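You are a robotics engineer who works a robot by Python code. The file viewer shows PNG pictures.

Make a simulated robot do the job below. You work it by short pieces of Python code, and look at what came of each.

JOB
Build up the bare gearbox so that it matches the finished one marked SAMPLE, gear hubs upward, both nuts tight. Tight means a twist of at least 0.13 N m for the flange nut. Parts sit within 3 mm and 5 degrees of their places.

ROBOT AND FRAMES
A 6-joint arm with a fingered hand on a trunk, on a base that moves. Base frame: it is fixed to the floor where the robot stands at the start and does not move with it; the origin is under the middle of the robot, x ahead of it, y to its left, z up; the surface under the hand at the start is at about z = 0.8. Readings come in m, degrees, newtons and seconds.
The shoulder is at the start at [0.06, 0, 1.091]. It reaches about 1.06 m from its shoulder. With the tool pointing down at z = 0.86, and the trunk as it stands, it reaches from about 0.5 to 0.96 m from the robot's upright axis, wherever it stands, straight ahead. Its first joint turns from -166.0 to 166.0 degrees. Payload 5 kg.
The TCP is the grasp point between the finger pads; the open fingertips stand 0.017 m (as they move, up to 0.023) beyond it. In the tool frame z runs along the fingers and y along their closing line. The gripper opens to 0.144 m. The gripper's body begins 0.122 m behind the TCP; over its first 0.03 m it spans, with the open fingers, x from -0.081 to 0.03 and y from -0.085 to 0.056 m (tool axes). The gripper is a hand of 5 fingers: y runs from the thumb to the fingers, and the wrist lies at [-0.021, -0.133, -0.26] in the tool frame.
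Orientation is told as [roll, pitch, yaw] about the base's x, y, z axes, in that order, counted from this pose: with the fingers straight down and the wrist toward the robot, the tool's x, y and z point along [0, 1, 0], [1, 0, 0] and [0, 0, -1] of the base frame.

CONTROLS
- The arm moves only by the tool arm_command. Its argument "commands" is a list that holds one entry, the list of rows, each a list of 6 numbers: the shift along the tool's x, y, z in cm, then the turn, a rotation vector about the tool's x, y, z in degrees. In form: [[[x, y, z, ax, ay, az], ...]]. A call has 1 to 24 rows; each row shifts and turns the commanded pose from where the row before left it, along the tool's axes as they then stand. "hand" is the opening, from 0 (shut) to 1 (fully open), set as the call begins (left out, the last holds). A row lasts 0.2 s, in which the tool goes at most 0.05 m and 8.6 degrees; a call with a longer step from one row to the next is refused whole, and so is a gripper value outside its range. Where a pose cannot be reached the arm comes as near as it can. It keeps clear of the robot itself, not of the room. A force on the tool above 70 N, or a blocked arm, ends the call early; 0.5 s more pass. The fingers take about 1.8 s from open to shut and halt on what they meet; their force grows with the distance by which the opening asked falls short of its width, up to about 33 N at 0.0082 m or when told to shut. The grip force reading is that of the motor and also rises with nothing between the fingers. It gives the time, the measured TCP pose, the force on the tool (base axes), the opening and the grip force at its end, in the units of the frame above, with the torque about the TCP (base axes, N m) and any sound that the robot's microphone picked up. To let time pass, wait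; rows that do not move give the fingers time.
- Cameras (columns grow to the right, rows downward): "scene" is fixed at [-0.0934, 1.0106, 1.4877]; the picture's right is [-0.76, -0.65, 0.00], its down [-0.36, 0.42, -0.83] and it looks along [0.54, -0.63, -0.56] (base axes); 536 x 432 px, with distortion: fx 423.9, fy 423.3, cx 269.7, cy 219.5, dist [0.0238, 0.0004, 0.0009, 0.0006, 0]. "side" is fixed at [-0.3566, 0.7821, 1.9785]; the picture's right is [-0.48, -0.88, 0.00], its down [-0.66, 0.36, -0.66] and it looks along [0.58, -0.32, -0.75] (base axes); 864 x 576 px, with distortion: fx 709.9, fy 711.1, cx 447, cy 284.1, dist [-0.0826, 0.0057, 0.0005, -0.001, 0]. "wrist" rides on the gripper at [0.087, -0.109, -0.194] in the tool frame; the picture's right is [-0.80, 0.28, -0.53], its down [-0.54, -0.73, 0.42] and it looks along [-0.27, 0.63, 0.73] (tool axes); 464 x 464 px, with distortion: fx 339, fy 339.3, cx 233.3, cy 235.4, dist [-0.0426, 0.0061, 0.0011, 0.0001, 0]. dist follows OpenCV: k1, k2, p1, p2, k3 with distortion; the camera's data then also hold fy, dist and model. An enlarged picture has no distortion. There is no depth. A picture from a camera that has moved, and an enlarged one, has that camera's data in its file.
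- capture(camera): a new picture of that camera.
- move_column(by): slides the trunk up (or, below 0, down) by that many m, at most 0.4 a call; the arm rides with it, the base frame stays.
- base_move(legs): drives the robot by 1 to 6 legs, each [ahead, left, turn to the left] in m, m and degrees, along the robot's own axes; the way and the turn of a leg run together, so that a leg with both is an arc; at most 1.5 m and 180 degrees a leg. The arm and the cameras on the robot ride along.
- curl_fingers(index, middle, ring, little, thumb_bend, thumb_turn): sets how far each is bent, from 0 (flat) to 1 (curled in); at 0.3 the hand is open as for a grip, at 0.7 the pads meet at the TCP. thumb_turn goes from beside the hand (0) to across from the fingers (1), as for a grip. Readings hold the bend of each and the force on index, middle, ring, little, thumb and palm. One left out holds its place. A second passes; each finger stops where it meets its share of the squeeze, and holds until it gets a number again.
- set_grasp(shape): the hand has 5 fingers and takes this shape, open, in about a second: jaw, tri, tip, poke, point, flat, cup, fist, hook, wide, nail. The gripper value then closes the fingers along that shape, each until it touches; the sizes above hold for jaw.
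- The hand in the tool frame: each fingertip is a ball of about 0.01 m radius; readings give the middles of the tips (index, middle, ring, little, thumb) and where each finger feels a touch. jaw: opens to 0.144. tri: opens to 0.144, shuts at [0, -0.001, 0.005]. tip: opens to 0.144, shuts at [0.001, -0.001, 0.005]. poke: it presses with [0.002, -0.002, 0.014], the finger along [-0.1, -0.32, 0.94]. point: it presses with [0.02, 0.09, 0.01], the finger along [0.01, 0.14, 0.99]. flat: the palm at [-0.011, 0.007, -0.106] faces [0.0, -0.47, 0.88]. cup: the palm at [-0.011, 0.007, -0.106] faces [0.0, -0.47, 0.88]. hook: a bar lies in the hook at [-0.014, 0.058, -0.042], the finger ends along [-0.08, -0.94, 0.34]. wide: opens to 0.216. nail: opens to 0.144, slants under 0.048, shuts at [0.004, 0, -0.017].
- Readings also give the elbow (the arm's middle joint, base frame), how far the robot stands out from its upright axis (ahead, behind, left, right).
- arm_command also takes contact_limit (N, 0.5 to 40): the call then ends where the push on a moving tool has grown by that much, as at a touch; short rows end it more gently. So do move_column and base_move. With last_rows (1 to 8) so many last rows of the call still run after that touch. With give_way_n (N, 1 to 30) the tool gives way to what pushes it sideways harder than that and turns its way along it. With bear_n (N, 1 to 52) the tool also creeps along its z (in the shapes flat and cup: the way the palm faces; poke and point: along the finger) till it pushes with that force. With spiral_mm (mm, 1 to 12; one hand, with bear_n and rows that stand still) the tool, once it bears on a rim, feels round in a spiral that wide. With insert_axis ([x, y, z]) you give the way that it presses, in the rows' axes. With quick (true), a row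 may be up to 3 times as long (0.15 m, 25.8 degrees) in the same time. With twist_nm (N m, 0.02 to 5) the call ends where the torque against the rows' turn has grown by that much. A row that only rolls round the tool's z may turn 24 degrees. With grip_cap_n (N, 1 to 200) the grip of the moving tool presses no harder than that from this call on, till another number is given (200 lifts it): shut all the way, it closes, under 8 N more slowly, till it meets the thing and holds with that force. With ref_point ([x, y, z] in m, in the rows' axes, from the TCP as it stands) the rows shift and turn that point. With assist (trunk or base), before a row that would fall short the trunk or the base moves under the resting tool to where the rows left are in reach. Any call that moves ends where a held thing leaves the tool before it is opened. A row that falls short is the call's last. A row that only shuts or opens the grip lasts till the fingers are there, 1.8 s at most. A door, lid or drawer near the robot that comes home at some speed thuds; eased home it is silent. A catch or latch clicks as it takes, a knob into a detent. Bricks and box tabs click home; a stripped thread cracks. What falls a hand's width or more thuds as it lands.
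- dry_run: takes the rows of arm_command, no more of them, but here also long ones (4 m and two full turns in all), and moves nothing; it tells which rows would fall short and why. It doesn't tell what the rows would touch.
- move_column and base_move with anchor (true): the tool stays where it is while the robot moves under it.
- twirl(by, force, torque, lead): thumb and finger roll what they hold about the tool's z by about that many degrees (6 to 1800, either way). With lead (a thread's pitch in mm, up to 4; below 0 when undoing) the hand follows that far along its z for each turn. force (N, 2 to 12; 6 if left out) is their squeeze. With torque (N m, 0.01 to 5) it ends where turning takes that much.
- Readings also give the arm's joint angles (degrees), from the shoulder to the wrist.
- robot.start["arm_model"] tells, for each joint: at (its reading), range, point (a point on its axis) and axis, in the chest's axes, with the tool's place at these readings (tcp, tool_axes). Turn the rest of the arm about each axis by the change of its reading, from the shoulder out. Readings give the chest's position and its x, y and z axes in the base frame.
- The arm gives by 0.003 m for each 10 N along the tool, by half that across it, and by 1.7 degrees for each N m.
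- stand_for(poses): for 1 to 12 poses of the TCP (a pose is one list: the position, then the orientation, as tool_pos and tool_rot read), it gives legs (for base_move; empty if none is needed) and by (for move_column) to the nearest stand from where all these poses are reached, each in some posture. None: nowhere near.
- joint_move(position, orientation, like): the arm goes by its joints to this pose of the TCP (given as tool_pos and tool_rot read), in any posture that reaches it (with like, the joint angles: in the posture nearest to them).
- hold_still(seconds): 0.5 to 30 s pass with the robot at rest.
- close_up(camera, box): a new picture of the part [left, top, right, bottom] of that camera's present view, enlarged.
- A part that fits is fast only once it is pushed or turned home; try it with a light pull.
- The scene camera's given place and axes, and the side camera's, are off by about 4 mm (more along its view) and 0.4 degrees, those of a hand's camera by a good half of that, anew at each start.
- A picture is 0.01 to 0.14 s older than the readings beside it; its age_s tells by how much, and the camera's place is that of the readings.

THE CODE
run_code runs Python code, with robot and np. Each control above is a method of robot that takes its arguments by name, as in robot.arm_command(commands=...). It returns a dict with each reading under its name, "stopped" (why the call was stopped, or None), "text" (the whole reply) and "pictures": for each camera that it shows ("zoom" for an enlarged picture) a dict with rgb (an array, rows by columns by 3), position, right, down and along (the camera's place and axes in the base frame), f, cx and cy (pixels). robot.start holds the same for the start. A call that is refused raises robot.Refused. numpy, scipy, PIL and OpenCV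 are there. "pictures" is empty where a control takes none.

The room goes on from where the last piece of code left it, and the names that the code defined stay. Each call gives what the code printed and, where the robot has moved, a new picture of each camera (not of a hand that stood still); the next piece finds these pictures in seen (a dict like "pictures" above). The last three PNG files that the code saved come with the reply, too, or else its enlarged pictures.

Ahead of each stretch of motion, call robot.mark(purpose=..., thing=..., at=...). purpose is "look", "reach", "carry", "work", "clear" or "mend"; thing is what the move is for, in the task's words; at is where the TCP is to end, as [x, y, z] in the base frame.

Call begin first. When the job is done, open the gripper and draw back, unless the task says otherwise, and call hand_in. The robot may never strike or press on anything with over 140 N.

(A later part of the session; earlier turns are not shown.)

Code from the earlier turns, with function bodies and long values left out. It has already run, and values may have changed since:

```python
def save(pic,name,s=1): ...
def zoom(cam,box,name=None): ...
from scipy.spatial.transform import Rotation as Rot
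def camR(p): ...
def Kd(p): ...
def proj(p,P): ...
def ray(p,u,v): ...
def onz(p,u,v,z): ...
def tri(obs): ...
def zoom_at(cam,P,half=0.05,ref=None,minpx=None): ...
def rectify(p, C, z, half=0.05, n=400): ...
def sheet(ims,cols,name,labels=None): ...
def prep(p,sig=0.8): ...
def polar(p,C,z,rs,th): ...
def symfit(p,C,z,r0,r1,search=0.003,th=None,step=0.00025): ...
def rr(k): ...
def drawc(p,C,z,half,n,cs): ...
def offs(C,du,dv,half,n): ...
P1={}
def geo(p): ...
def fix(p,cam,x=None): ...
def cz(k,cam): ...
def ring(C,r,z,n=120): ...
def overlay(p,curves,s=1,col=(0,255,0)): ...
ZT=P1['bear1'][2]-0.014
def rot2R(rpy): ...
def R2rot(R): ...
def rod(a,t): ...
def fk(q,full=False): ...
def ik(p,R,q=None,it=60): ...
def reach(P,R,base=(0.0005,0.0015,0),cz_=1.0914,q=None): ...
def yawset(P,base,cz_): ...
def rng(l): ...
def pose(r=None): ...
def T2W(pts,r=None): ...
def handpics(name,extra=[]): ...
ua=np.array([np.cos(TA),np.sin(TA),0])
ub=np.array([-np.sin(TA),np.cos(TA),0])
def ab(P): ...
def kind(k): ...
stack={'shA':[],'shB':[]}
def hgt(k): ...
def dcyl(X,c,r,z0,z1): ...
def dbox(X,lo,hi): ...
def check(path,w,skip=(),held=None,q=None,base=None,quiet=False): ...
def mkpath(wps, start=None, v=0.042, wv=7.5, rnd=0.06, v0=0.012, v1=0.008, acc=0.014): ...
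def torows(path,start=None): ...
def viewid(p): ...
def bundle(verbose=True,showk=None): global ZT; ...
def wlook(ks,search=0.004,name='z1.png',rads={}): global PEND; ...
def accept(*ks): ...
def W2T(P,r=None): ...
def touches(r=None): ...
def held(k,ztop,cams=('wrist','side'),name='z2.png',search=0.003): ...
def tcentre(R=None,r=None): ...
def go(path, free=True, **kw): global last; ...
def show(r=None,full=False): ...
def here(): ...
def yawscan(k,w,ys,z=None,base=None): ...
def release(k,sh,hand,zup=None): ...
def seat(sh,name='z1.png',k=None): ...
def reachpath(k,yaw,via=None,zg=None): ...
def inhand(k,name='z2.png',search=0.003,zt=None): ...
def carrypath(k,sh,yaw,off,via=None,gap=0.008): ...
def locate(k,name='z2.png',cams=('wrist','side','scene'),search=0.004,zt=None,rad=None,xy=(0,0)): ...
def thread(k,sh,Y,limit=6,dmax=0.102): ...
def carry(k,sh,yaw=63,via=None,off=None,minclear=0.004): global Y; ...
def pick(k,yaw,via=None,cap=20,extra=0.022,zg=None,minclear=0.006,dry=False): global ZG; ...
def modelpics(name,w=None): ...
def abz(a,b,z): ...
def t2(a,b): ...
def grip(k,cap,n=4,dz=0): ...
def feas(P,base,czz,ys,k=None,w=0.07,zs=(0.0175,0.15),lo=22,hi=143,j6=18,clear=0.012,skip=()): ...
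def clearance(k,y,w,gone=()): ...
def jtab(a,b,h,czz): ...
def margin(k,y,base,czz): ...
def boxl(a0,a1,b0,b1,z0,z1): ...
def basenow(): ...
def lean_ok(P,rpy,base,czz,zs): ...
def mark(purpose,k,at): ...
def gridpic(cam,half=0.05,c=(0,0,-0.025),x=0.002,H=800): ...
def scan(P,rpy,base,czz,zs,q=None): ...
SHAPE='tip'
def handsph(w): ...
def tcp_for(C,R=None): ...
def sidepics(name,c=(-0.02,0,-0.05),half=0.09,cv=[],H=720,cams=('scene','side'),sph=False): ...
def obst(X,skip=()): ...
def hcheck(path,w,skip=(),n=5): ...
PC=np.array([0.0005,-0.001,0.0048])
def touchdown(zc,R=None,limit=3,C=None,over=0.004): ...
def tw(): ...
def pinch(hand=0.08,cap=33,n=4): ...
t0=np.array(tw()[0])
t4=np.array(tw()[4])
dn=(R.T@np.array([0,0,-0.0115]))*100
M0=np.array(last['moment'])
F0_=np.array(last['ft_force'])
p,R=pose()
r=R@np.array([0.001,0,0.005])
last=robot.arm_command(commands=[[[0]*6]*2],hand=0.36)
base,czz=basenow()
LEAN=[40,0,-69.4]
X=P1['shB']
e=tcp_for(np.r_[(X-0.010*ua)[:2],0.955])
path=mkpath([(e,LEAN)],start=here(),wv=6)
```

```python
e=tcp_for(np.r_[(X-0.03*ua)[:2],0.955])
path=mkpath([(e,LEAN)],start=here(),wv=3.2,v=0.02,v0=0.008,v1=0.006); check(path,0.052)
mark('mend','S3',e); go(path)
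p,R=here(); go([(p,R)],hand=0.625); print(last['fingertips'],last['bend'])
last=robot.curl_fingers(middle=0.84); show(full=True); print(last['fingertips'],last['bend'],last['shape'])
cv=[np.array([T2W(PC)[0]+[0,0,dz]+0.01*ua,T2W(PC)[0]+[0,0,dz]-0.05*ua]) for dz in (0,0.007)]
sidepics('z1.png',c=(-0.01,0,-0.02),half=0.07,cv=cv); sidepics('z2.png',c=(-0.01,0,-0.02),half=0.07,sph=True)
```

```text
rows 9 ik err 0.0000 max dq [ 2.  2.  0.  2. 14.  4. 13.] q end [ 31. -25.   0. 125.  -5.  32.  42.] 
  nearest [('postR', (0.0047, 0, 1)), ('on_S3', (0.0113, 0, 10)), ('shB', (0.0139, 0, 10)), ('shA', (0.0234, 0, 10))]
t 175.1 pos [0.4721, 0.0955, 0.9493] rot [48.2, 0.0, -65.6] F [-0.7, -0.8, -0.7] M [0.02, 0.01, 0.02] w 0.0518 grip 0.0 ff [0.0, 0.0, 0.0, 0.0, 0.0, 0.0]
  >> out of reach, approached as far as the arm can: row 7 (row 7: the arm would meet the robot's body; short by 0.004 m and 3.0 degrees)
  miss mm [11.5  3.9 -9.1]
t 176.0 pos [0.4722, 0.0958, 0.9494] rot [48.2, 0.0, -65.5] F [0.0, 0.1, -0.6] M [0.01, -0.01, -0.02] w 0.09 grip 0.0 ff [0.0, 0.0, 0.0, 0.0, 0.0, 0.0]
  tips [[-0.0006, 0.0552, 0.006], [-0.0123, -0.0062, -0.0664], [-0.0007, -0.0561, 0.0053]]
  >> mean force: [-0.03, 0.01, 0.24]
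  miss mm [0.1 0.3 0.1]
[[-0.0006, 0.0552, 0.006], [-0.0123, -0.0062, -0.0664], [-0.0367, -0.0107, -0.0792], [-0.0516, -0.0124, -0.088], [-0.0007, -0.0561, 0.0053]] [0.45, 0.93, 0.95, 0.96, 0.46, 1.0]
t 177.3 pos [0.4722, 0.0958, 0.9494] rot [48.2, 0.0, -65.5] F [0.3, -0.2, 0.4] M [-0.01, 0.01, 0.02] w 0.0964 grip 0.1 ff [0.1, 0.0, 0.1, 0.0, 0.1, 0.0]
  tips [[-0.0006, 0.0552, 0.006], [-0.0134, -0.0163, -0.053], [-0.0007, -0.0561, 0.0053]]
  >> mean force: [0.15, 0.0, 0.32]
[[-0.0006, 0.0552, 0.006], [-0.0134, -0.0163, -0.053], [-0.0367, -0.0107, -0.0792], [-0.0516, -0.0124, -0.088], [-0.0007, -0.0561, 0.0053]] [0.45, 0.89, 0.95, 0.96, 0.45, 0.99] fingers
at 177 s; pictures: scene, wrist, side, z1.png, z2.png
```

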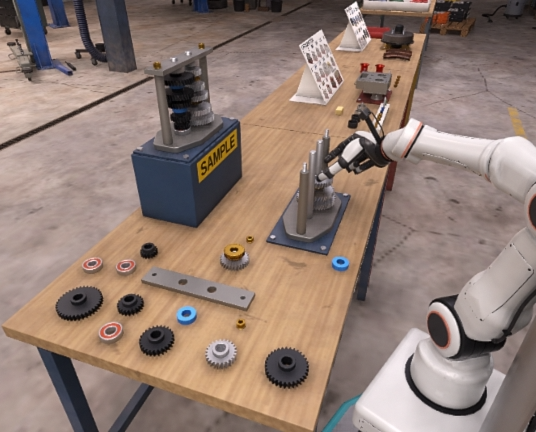

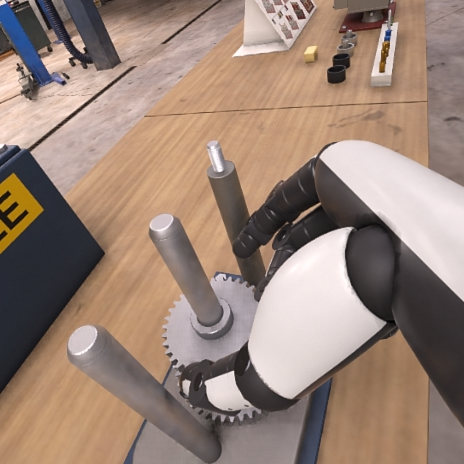

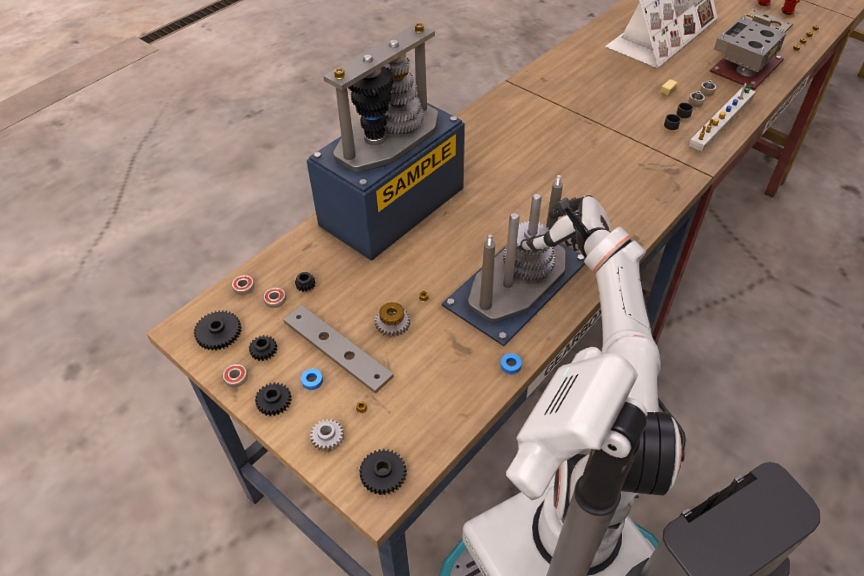

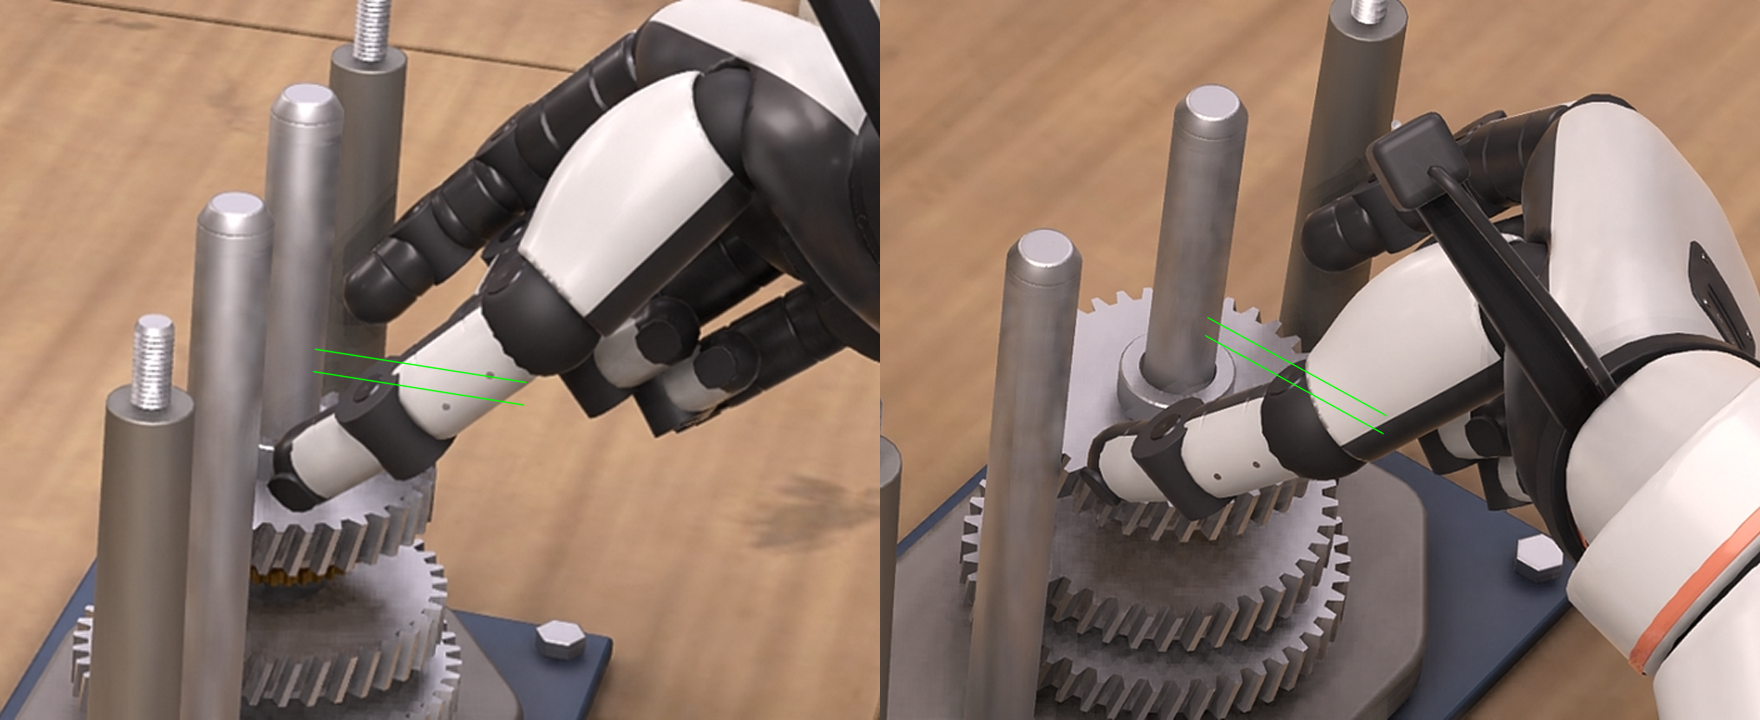

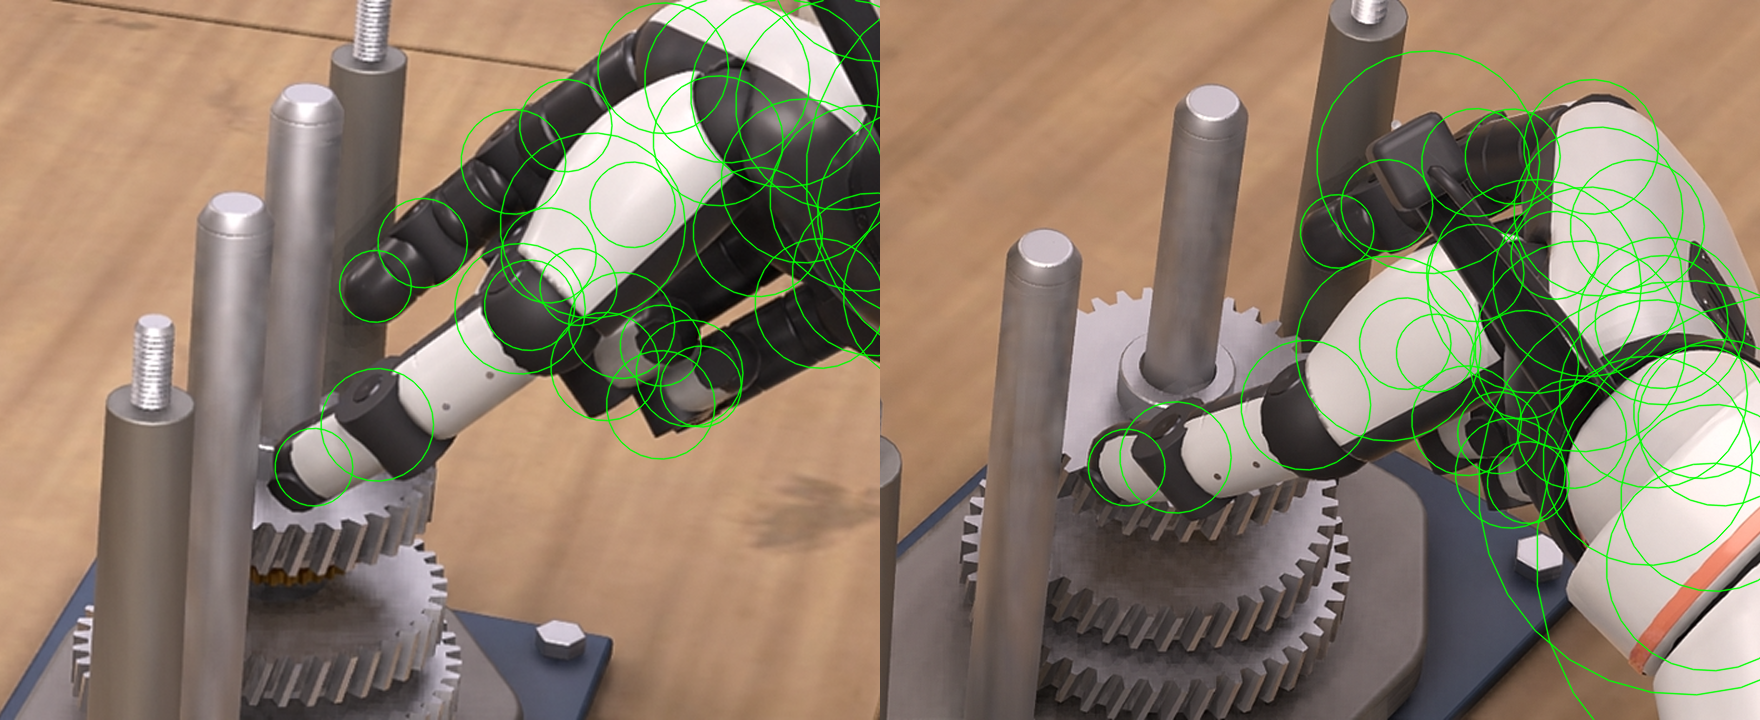

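```python
print(last['joint angles'],last['chest position'])
base,czz=basenow(); q=np.array(last['joint angles'],float)
for da,db,cz_ in ((-0.14,0,czz),(-0.14,0,0.78),(-0.16,-0.12,czz),(-0.18,-0.2,czz)):
    c=np.array([base[0],base[1],0])+da*ua+db*ub; b2=(c[0],c[1],base[2]); print('shift',da,db,round(cz_,2))
    print('  B',scan(P1['shB']-0.018*ua,[40,0,-69.4],b2,cz_,(1.05,0.95,0.847),q=np.array([20,0,0,110,-20,30,50.])))
    for sp in ((0.43,-0.29),(0.58,-0.29),(0.68,-0.14),(0.45,-0.43),(0.48,0.22)):
        print('  park',sp,scan(abz(*sp,0),[40,0,-69.4],b2,cz_,(1.05,0.93,0.812),q=np.array([30,10,0,100,-10,30,40.])))
```

```text
[36.2, -23.7, 0.0, 129.3, 31.0, 25.0, 11.9] [-0.0738, 0.3065, 0.8407]
shift -0.14 0 0.84
  B [14, -6, 96, -31, 47, 66] [14, -5, 109, -35, 32, 80] [14, -1, 119, -55, 18, 109]
  park (0.43, -0.29) [36, 15, 72, -4, 48, 31] [36, 14, 89, 6, 29, 30] [36, 20, 99, 29, 12, 15]
  park (0.58, -0.29) [25, 36, 41, -20, 59, 44] [25, 31, 65, -16, 37, 53] [25, 35, 77, -17, 19, 63]
  park (0.68, -0.14) [8, 33, 46, -37, 62, 64] [8, 29, 68, -40, 41, 81] [8, 33, 80, -52, 27, 103]
  park (0.45, -0.43) X[42, 56, 7, -11, 78, 20] X[49, 77, 2, -66, 149, -74] X[54, 110, 2, -41, 164, -53]
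  park (0.48, 0.22) [-31, -16, 106, -71, 79, 102] [-31, -16, 122, -73, 66, 121] [-31, -8, 133, -82, 56, 145]
shift -0.14 0 0.78
  B [14, -4, 86, -31, 57, 60] [14, -6, 102, -32, 41, 71] [14, -4, 114, -40, 26, 89]
  park (0.43, -0.29) [36, 17, 60, -9, 60, 29] [36, 14, 81, 1, 38, 31] [36, 16, 95, 14, 21, 26]
  park (0.58, -0.29) X[25, 51, 6, -28, 84, 34] X[31, 91, 2, -73, 164, -36] X[41, 95, 2, -82, 164, -87]
  park (0.68, -0.14) [8, 47, 12, -42, 84, 49] [8, 30, 59, -37, 51, 72] [8, 30, 75, -44, 34, 90]
  park (0.45, -0.43) X[42, 55, 2, -14, 84, 20] X[43, 114, 2, -77, 164, -40] X[51, 102, 2, -37, 152, -35]
  park (0.48, 0.22) [-31, -15, 96, -71, 87, 93] [-31, -17, 114, -71, 73, 111] [-31, -13, 128, -77, 61, 132]
shift -0.16 -0.12 0.84
  B [-3, -11, 101, -49, 56, 85] [-3, -11, 115, -55, 43, 102] [-3, -6, 125, -72, 33, 127]
  park (0.43, -0.29) [26, 1, 89, -16, 44, 48] [26, 1, 105, -13, 25, 56] [26, 8, 115, -28, 7, 81]
  park (0.58, -0.29) [15, 21, 64, -30, 53, 61] [15, 20, 82, -32, 34, 76] [15, 24, 92, -49, 19, 101]
  park (0.68, -0.14) [-3, 26, 57, -48, 63, 78] [-3, 24, 76, -53, 46, 97] [-3, 28, 87, -66, 35, 119]
  park (0.45, -0.43) [34, 22, 62, -8, 51, 34] [34, 21, 80, 1, 31, 35] [34, 26, 91, 15, 14, 29]
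  park (0.48, 0.22) [-47, -7, 97, -80, 95, 107] [-47, -6, 113, -79, 82, 126] [-47, 1, 123, -82, 71, 147]
shift -0.18 -0.2 0.84
  B [-16, -11, 101, -60, 65, 95] [-16, -10, 114, -65, 54, 111] [-16, -6, 125, -76, 44, 133]
  park (0.43, -0.29) [16, -6, 96, -28, 46, 63] [16, -5, 111, -33, 28, 79] [16, 2, 122, -69, 13, 124]
  park (0.58, -0.29) [7, 16, 70, -39, 54, 72] [7, 16, 87, -45, 37, 90] [7, 21, 97, -64, 24, 118]
  park (0.68, -0.14) [-11, 26, 57, -56, 69, 84] [-11, 24, 76, -60, 53, 103] [-11, 28, 87, -70, 42, 124]
  park (0.45, -0.43) [27, 13, 75, -15, 47, 45] [27, 13, 91, -11, 27, 52] [27, 18, 101, -12, 10, 63]
  park (0.48, 0.22) [-55, 2, 87, -84, 103, 108] [-55, 3, 103, -81, 90, 127] [-55, 9, 113, -81, 79, 146]
at 177 s; pictures: none, as the robot has not moved
```

```python
d=-0.14*ua-0.10*ub; p,_=pose()
mark('mend','S3',p+d); last=robot.base_move(legs=[[float(d[0]),float(d[1]),0.0]]); show(); print(last['chest position'],last['joint angles'])
last=robot.curl_fingers(middle=0.79); show(full=True); print(last['fingertips'],last['bend'])
CMD=list(pose()); CV=[1.0]
sidepics('z1.png',c=(-0.01,0,-0.02),half=0.06,cams=('scene','side')); sidepics('z2.png',c=(-0.01,0,-0.02),half=0.06,cams=('wrist',))
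```

```text
t 178.8 pos [0.3781, -0.0437, 0.9502] rot [48.2, 0.0, -65.3] F [0.2, -0.4, -0.3] M [0.0, -0.06, -0.01] w 0.0964 grip 0.1 ff [0.0, 0.1, 0.0, 0.0, 0.0, 0.0]
[-0.1703, 0.166, 0.8407] [36.3, -23.8, 0.0, 129.4, 31.1, 25.1, 11.6]
t 179.8 pos [0.3778, -0.0441, 0.9503] rot [48.2, 0.0, -65.4] F [-0.2, 0.4, -0.3] M [-0.01, -0.01, 0.0] w 0.0964 grip 0.0 ff [0.0, 0.0, 0.1, 0.0, 0.0, 0.1]
  tips [[-0.0006, 0.0552, 0.006], [-0.0139, -0.0117, -0.0193], [-0.0007, -0.0561, 0.0053]]
  >> mean force: [-0.17, -0.03, 0.06]
[[-0.0006, 0.0552, 0.006], [-0.0139, -0.0117, -0.0193], [-0.0367, -0.0107, -0.0792], [-0.0516, -0.0124, -0.088], [-0.0007, -0.0561, 0.0053]] [0.44, 0.79, 0.95, 0.96, 0.45, 0.99]
at 180 s; pictures: scene, wrist, side, z1.png, z2.png
```

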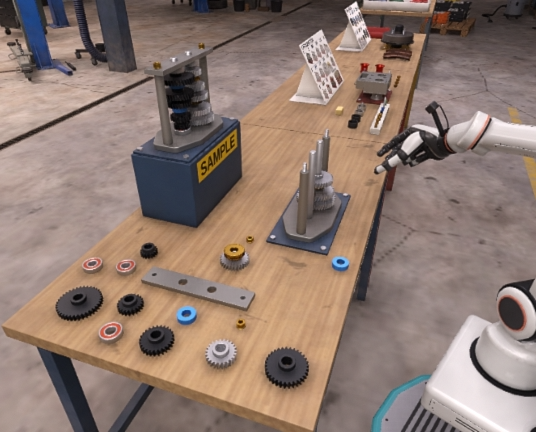

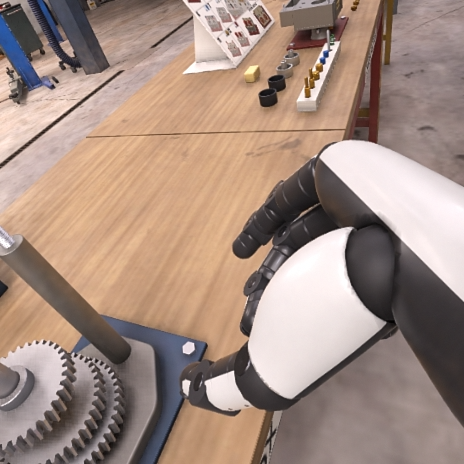

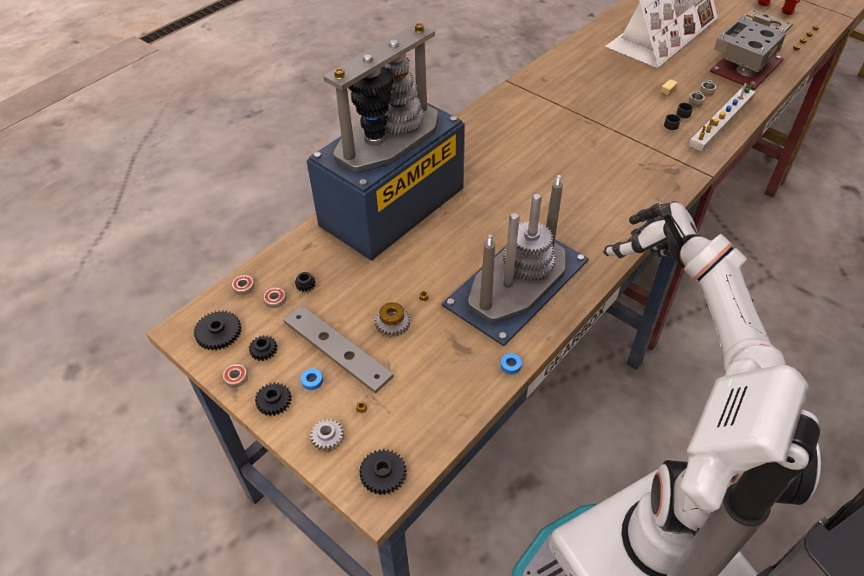

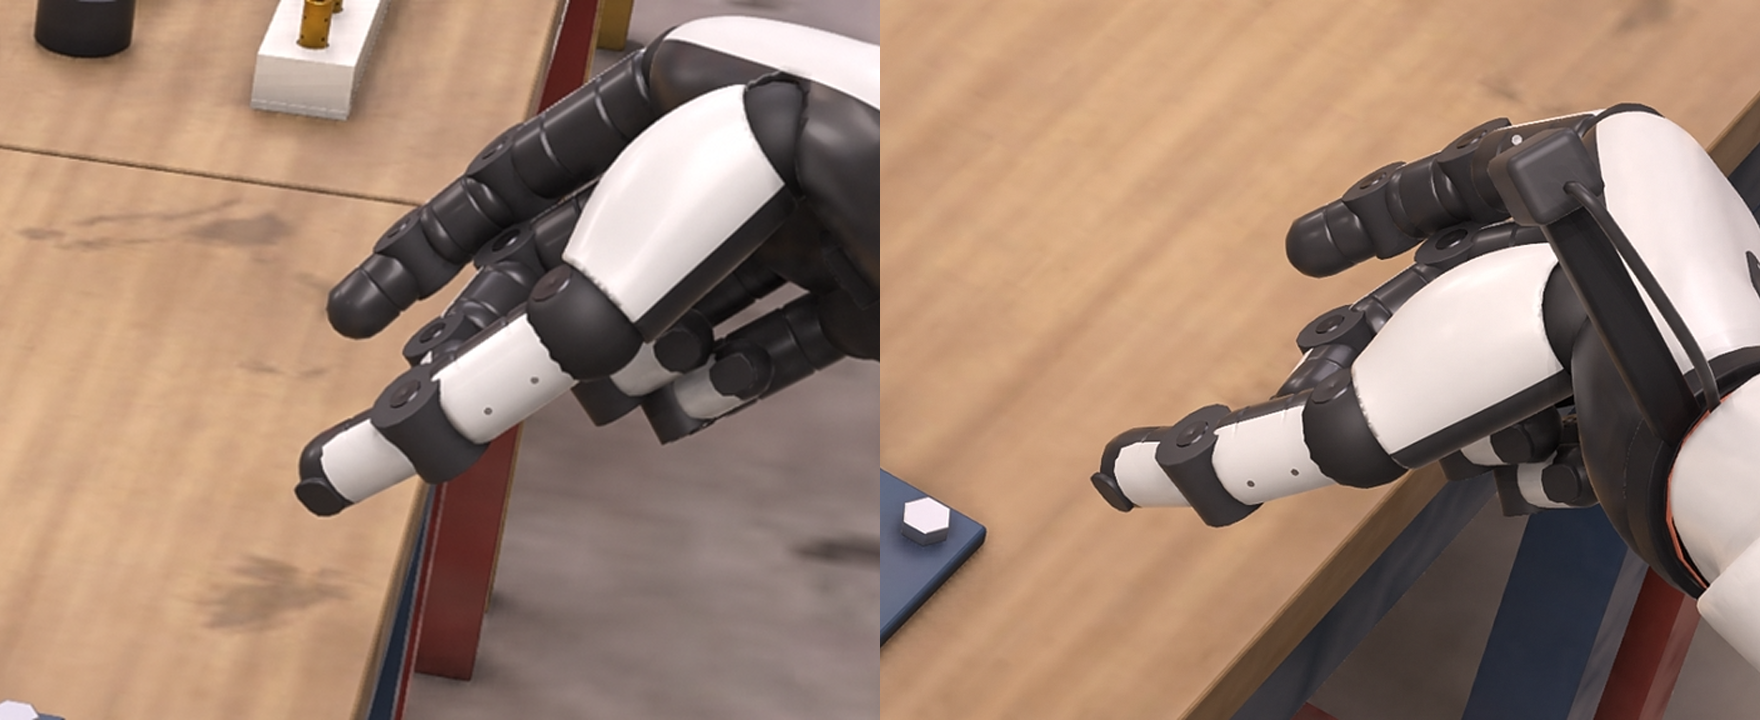

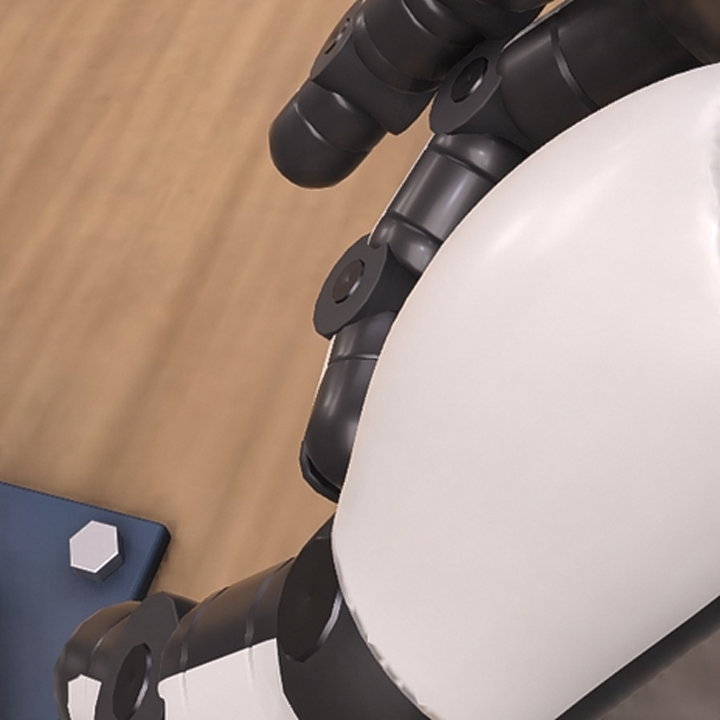

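```python
last=robot.curl_fingers(index=0.46,middle=0.81,thumb_bend=0.465); show(full=True); print(last['fingertips'],last['bend'])
_htip=handsph
def handsph(w):
    H=_htip(w)
    if SHAPE=='stop':
        h=w/2+0.01; m=MID
        H[0]=(0,h,0.006,0.0105); H[1]=(0.003,0.78*h+0.0165,-0.016,0.012); H[2]=(0.008,0.5*h+0.035,-0.048,0.0135)
        H[11]=(0.002,-0.75*h-0.019,-0.022,0.014)
        H[5]=(*m,0.0105); H[6]=(m[0],0.011,m[2],0.0115); H[7]=(-0.015,0.04,-0.042,0.0135)
    return H
SHAPE='stop'; MID=last['fingertips'][1]
t=np.array(last['fingertips']); PC=(t[0]+t[4])/2; print('pinch middle',PC)
LEAN=[32,0,-69.4]; RL=rot2R(LEAN)
def rimpose(l0,z,db=-0.0006): return tcp_for(np.r_[(P1['shB']-l0*ua+db*ub)[:2],z])
zf=ZT+0.026+sum(hgt(s) for s in stack['shB'][:-1])+0.014
w=float(np.linalg.norm(t[0]-t[4])-0.02)
path=mkpath([(rimpose(0.05,zf+0.03),LEAN),(rimpose(0.013,zf+0.022),LEAN),(rimpose(0.013,zf+0.004),LEAN)],start=here(),v=0.03,wv=5,rnd=[0.04,0.012],v1=0.004,acc=0.008)
check(path,w); hcheck([(rimpose(0.013,zf-0.006),RL)],w,n=6); print(robot.dry_run(commands=[torows(path,here())])['text'][:100])
```

```text
t 180.7 pos [0.3779, -0.0441, 0.9503] rot [48.2, 0.0, -65.4] F [0.5, -0.7, -0.2] M [0.02, 0.01, -0.01] w 0.0931 grip 0.1 ff [0.1, 0.0, 0.1, 0.0, 0.0, 0.1]
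  tips [[0.009, 0.0534, 0.0066], [-0.0146, -0.0145, -0.0255], [-0.0002, -0.0537, 0.0037]]
  >> mean force: [0.07, 0.3, -0.16]
[[0.009, 0.0534, 0.0066], [-0.0146, -0.0145, -0.0255], [-0.0367, -0.0107, -0.0792], [-0.0516, -0.0124, -0.088], [-0.0002, -0.0537, 0.0037]] [0.46, 0.81, 0.95, 0.96, 0.45, 0.99]
pinch middle [ 0.0044  -0.00015  0.00515]
rows 10 ik err 0.0000 max dq [ 7.  4.  0.  4. 20.  7. 19.] q end [ -0.  -9.   0. 113. -52.  48.  90.] 
  nearest [('on_S3', (0.001, 9, 10)), ('postR', (0.0057, 9, 0)), ('shA', (0.0072, 8, 10)), ('on_brass2', (0.0237, 9, 10))]
[('on_S3', (-0.0013, 0, 6)), ('postR', (0.0057, 0, 0)), ('shA', (0.0072, 0, 10)), ('on_brass2', (0.0199, 0, 10)), ('on_S2', (0.0201, 0, 0)), ('shB', (0.0254, 0, 6))]
would fall short: row 1, 2, 3, 4, 5 (row 1: the arm would meet the robot's body; short by 0.008 m an
at 181 s; pictures: scene, wrist, side
```

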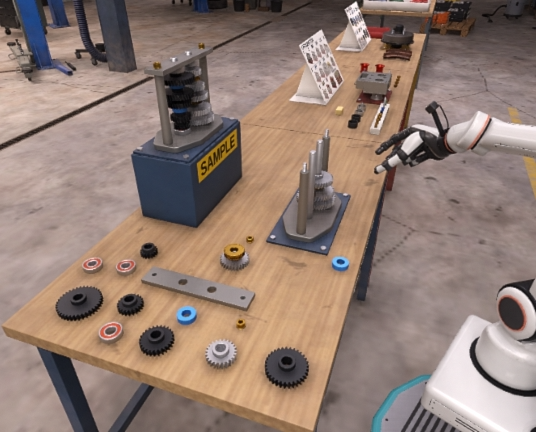

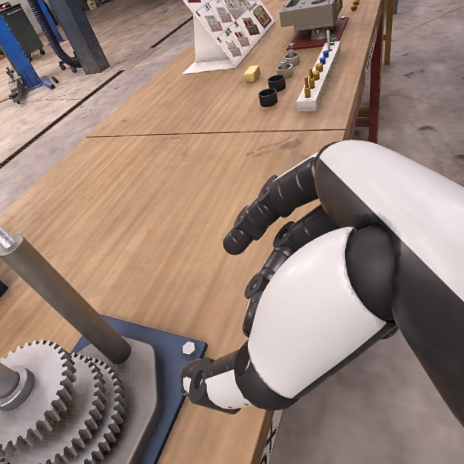

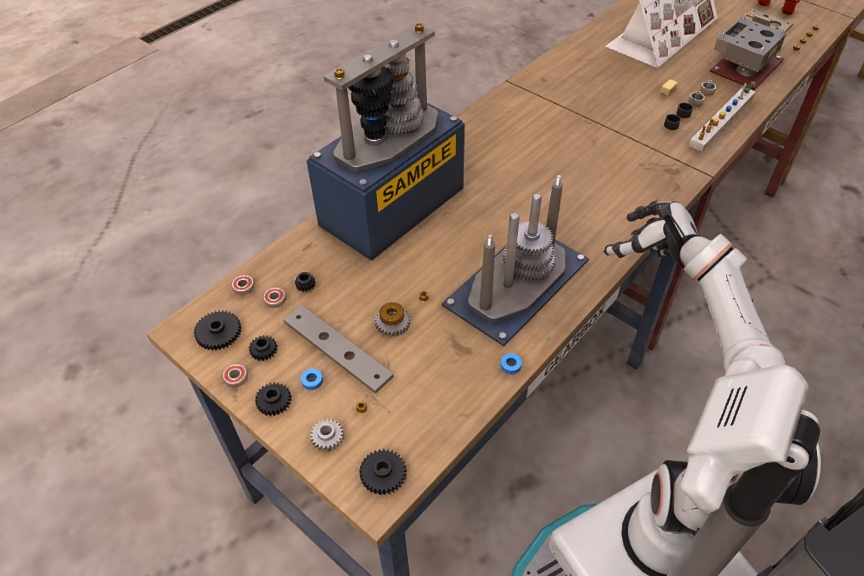

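```python
def leanR(th,yaw,c=np.array([0.0092,0.107,0.002])):
    c=c/np.linalg.norm(c); ax=np.cross(c,[0,1,0]); Q=Rot.from_rotvec(ax/np.linalg.norm(ax)*np.arcsin(np.linalg.norm(ax))).as_matrix()
    return rot2R([th,0,yaw])@Q
_h3=handsph
def handsph(w):
    H=_h3(w)
    if SHAPE=='stop': H[0,0]=0.009; H[1,0]=0.011; H[2,0]=0.013
    return H
RL=leanR(30,-69.4); LEAN=R2rot(RL); print(LEAN)
PC=np.array([0.0045,0,0.005])
p,R=here(); r0=R2rot(R)
path=mkpath([(rimpose(0.07,zf+0.032,-0.03),r0),(rimpose(0.04,zf+0.03),LEAN),(rimpose(0.013,zf+0.022),LEAN),(rimpose(0.013,zf+0.004),LEAN)],start=here(),v=0.03,wv=5,rnd=[0.04,0.02,0.012],v1=0.004,acc=0.008)
check(path,w); hcheck([(rimpose(0.013,zf-0.006),RL)],w,n=6); d=robot.dry_run(commands=[torows(path,here())]); print(d['text'][:200])
```

```text
[ 29.93599605   1.52998512 -74.19063761]
rows 12 ik err 0.0000 max dq [ 7.  4.  0.  5. 21.  9. 20.] q end [ -2.  -7.   0. 110. -54.  56.  92.] 
  nearest [('on_S3', (0.0006, 11, 10)), ('postR', (0.004, 11, 0)), ('shA', (0.0045, 10, 10)), ('on_brass2', (0.0236, 11, 10))]
[('on_S3', (-0.0007, 0, 6)), ('postR', (0.004, 0, 0)), ('shA', (0.0045, 0, 10)), ('on_brass2', (0.0194, 0, 10)), ('on_S2', (0.0229, 0, 0)), ('shB', (0.0251, 0, 6))]
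would fall short: row 1, 2, 3, 4, 5 (row 1: the arm would meet the robot's body; short by 0.008 m and 0.0 degrees; another posture of the arm reaches the last pose; with assist the robot looks for a p
at 181 s; pictures: scene, wrist, side
```

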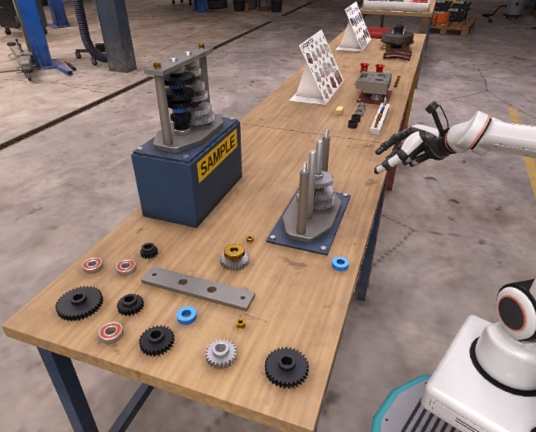

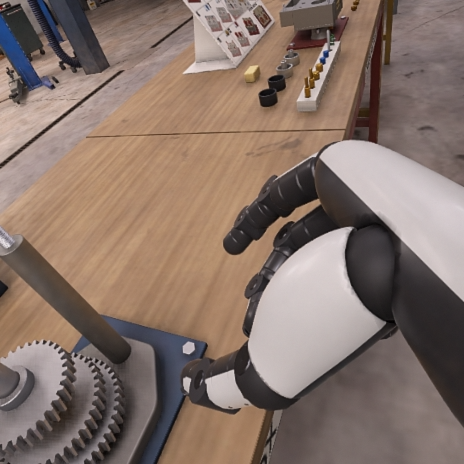

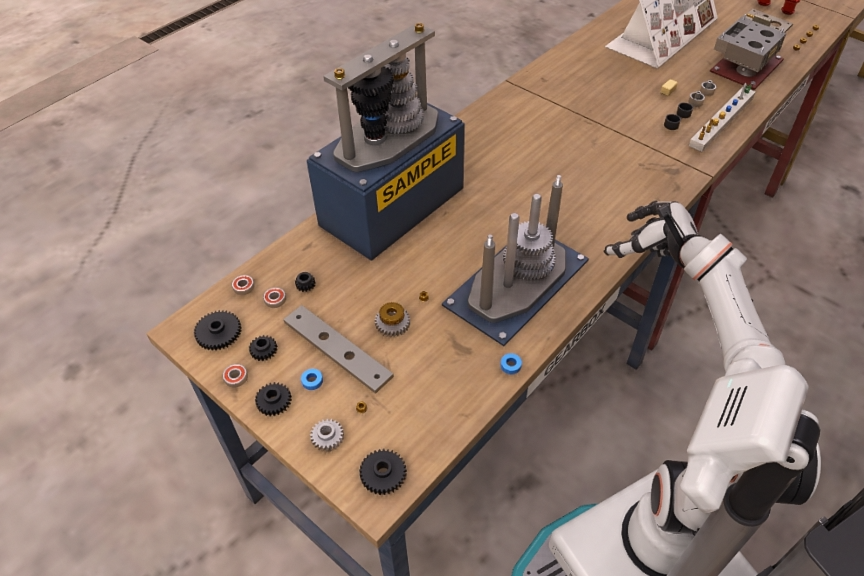

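```python
p,R=here()
for az in (-36,-15,0,20.6):
    dv=np.array([np.cos(np.radians(az)),np.sin(np.radians(az)),0])
    path=[(p+dv*s,R) for s in (0.01,0.025,0.045,0.07)]
    print(az,robot.dry_run(commands=[torows(path,here())])['text'][:130].replace('\n',' '))
path=mkpath([(p+0.065*np.array([np.cos(-0.1),np.sin(-0.1),0]),r0),(rimpose(0.055,zf+0.03,-0.02),0.5*(r0+LEAN)),(rimpose(0.013,zf+0.022),LEAN),(rimpose(0.013,zf+0.004),LEAN)],start=here(),v=0.03,wv=5,rnd=[0.03,0.03,0.012],v1=0.004,acc=0.008)
check(path,w); print(robot.dry_run(commands=[torows(path,here())])['text'][:200])
```

```text
-36 every row is in reach fingertips at the last pose, as now bent (base frame): [[0.465, -0.129, 0.953], [0.401, -0.084, 0.957], [0.3
-15 every row is in reach fingertips at the last pose, as now bent (base frame): [[0.476, -0.106, 0.953], [0.412, -0.061, 0.957], [0.3
0 every row is in reach fingertips at the last pose, as now bent (base frame): [[0.478, -0.088, 0.953], [0.414, -0.042, 0.957], [0.3
20.6 every row is in reach fingertips at the last pose, as now bent (base frame): [[0.474, -0.063, 0.953], [0.41, -0.018, 0.957], [0.36
rows 11 ik err 0.0000 max dq [ 7.  5.  0.  5. 24. 10. 25.] q end [ -2.  -7.   0. 110. -54.  56.  92.] 
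  nearest [('on_S3', (0.0006, 10, 10)), ('postR', (0.004, 10, 0)), ('shA', (0.0045, 9, 10)), ('on_brass2', (0.0236, 10, 10))]
every row is in reach
fingertips at the last pose, as now bent (base frame): [[0.497, 0.049, 0.922], [0.444, 0.104, 0.94], [0.402, 0.086, 0.975], [0.384, 0.083, 0.975], [0.46, 0.15, 0.922]]
at 181 s; pictures: scene, wrist, side
```

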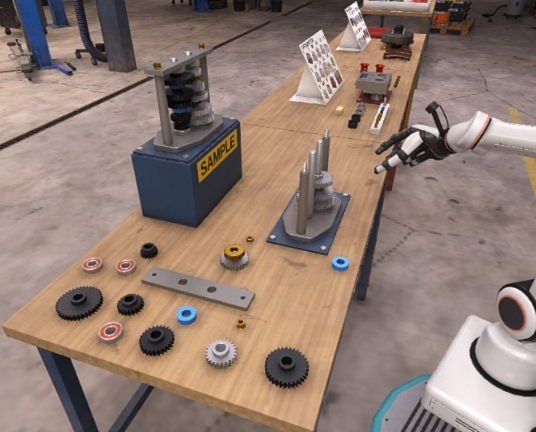

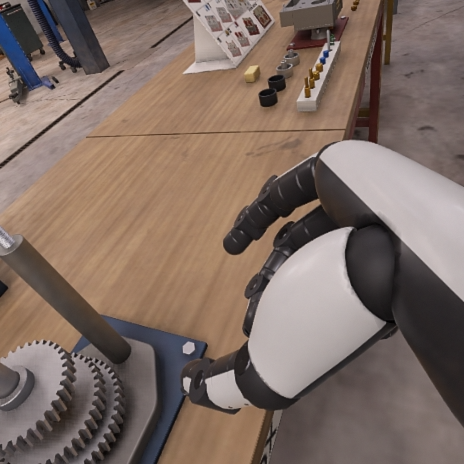

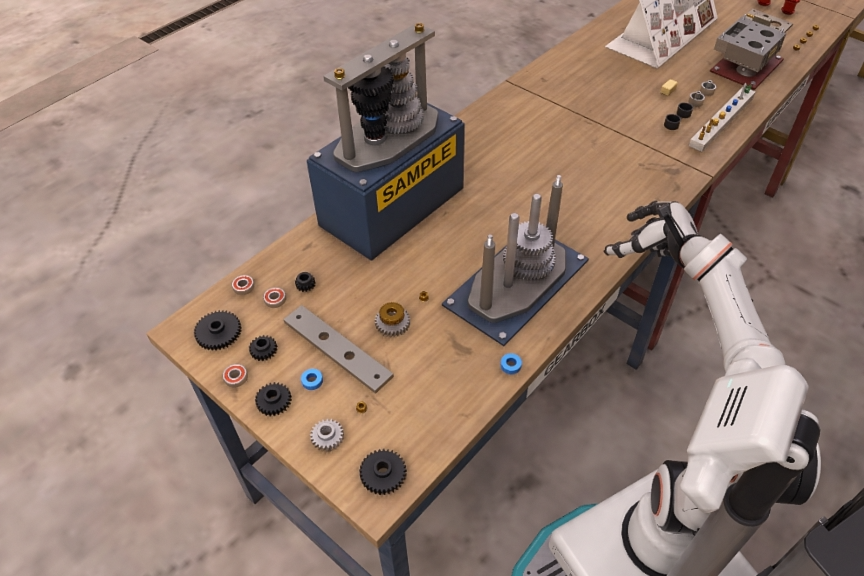

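```python
path=mkpath([(p+0.065*np.array([np.cos(-0.1),np.sin(-0.1),0]),r0),(rimpose(0.055,zf+0.03,-0.02),0.5*(r0+LEAN)),(rimpose(0.03,zf+0.024),LEAN),(rimpose(0.015,zf+0.014),LEAN)],start=here(),v=0.02,wv=4,rnd=[0.03,0.03,0.012],v1=0.003,acc=0.006)
check(path,w); assert robot.dry_run(commands=[torows(path,here())])['text'].startswith('every')
mark('mend','S3',path[-1][0]); go(path)
def tipsab():
    for n,i in (('index',0),('middle',1),('thumb',4)):
        c=T2W(last['fingertips'][i])[0]; print('  ',n,'l,b,z-face mm',round(-(c-P1['shB'])@ua*1000,1),round((c-P1['shB'])@ub*1000,1),round((c[2]-zf)*1000,1))
tipsab()
def tipcv(p_cam=None): return [ring(T2W(last['fingertips'][i])[0],0.01,T2W(last['fingertips'][i])[0][2],30) for i in (0,4)]
sidepics('z1.png',c=(0,0,0),half=0.075,cv=tipcv(),cams=('side','wrist'))
```

```text
rows 14 ik err 0.0000 max dq [ 4.  3.  0.  4. 16.  8. 16.] q end [ -2.  -7.   0. 109. -54.  57.  90.] 
  nearest [('postR', (0.005, 13, 0)), ('shA', (0.0056, 13, 10)), ('on_S3', (0.0075, 13, 10)), ('shB', (0.027, 13, 6))]
t 184.0 pos [0.4719, 0.0969, 0.934] rot [30.0, 1.6, -74.3] F [0.6, 0.3, -0.2] M [0.02, -0.02, 0.0] w 0.0931 grip 0.0 ff [0.1, 0.0, 0.0, 0.0, 0.0, 0.0]
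  miss mm [ 0.3  0.2 -0.2]
   index l,b,z-face mm 14.5 -54.1 13.2
   middle l,b,z-face mm 45.1 16.2 31.1
   thumb l,b,z-face mm 14.7 53.4 14.1
at 184 s; pictures: scene, wrist, side, z1.png
```

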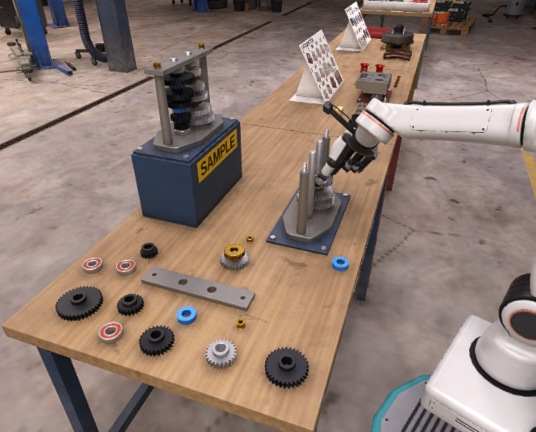

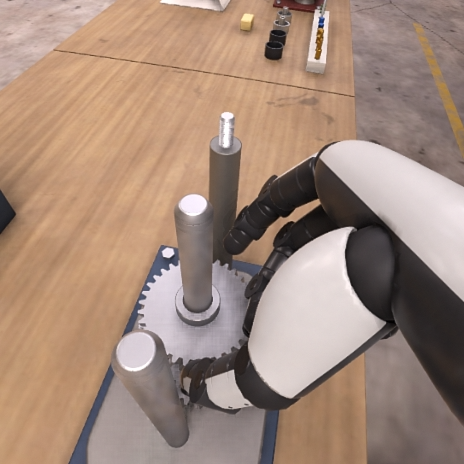

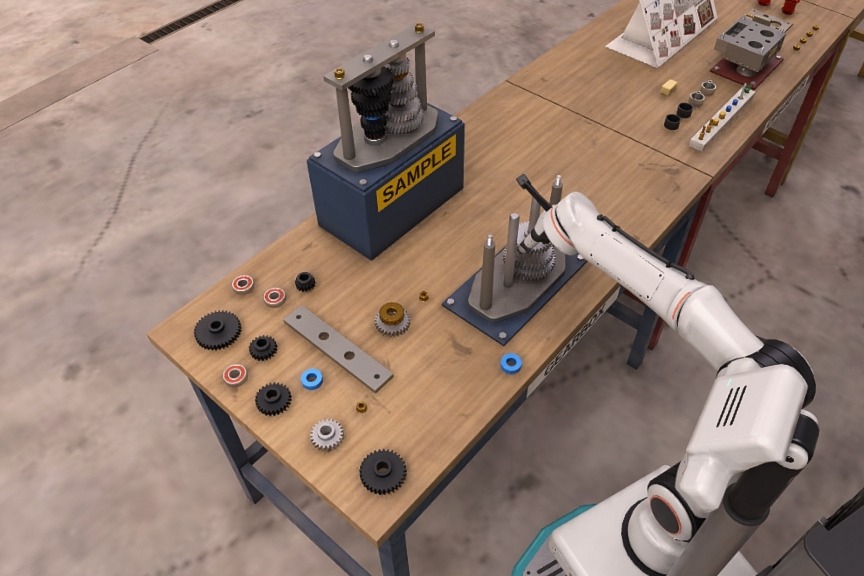

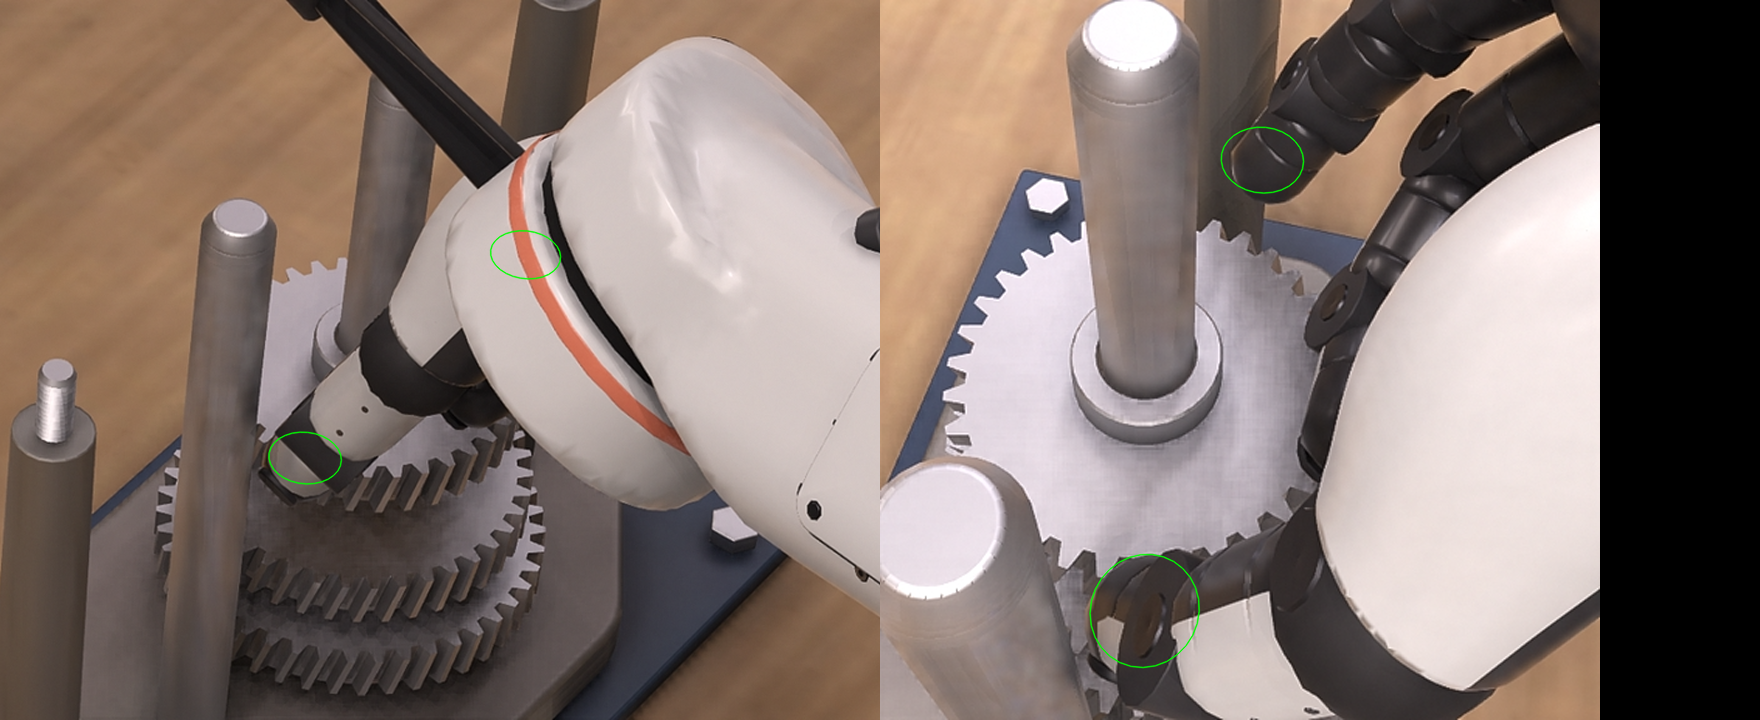

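```python
def rimdown(l0,db=-0.0006,zmin=-0.0075,limit=2.5):
    z0=(here()[0]+here()[1]@PC)[2]-zf
    zs=[z for z in (0.009,0.004,0.0) if z<z0-0.002]+list(np.arange(-0.002,zmin-1e-6,-0.0011))
    go([(rimpose(l0,zf+z,db),RL) for z in zs],contact_limit=limit); show(full=True); tipsab(); print(tw())
mark('mend','S3',rimpose(0.011,zf-0.007)); rimdown(0.011)
```

```text
t 186.0 pos [0.4744, 0.098, 0.9191] rot [30.0, 1.6, -74.3] F [-0.3, 0.1, -0.5] M [-0.05, -0.01, 0.01] w 0.0931 grip 0.4 ff [0.1, 0.7, 0.1, 0.1, 0.0, 0.1]
  >> touch: [-, [-0.019, 0.0093, -0.0107], -, -, -]
  >> stopped in row 7: the force on the tool changed by as much as was asked; the commanded pose now lies on the row's line, as far along as the tool got
  miss mm [-0.9 -0.1  6.4]
t 186.0 pos [0.4744, 0.098, 0.9191] rot [30.0, 1.6, -74.3] F [-0.3, 0.1, -0.5] M [-0.05, -0.01, 0.01] w 0.0931 grip 0.4 ff [0.1, 0.7, 0.1, 0.1, 0.0, 0.1]
  tips [[0.009, 0.0534, 0.0066], [-0.0146, -0.0145, -0.0255], [-0.0002, -0.0537, 0.0037]]
  >> touch: [-, [-0.019, 0.0093, -0.0107], -, -, -]
  >> stopped in row 7: the force on the tool changed by as much as was asked; the commanded pose now lies on the row's line, as far along as the tool got
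   index l,b,z-face mm 11.8 -54.0 -1.7
   middle l,b,z-face mm 42.4 16.3 16.2
   thumb l,b,z-face mm 12.0 53.6 -0.8
[None, [0.4559, 0.0832, 0.9186], None, None, None]
at 186 s; pictures: scene, wrist, side
```

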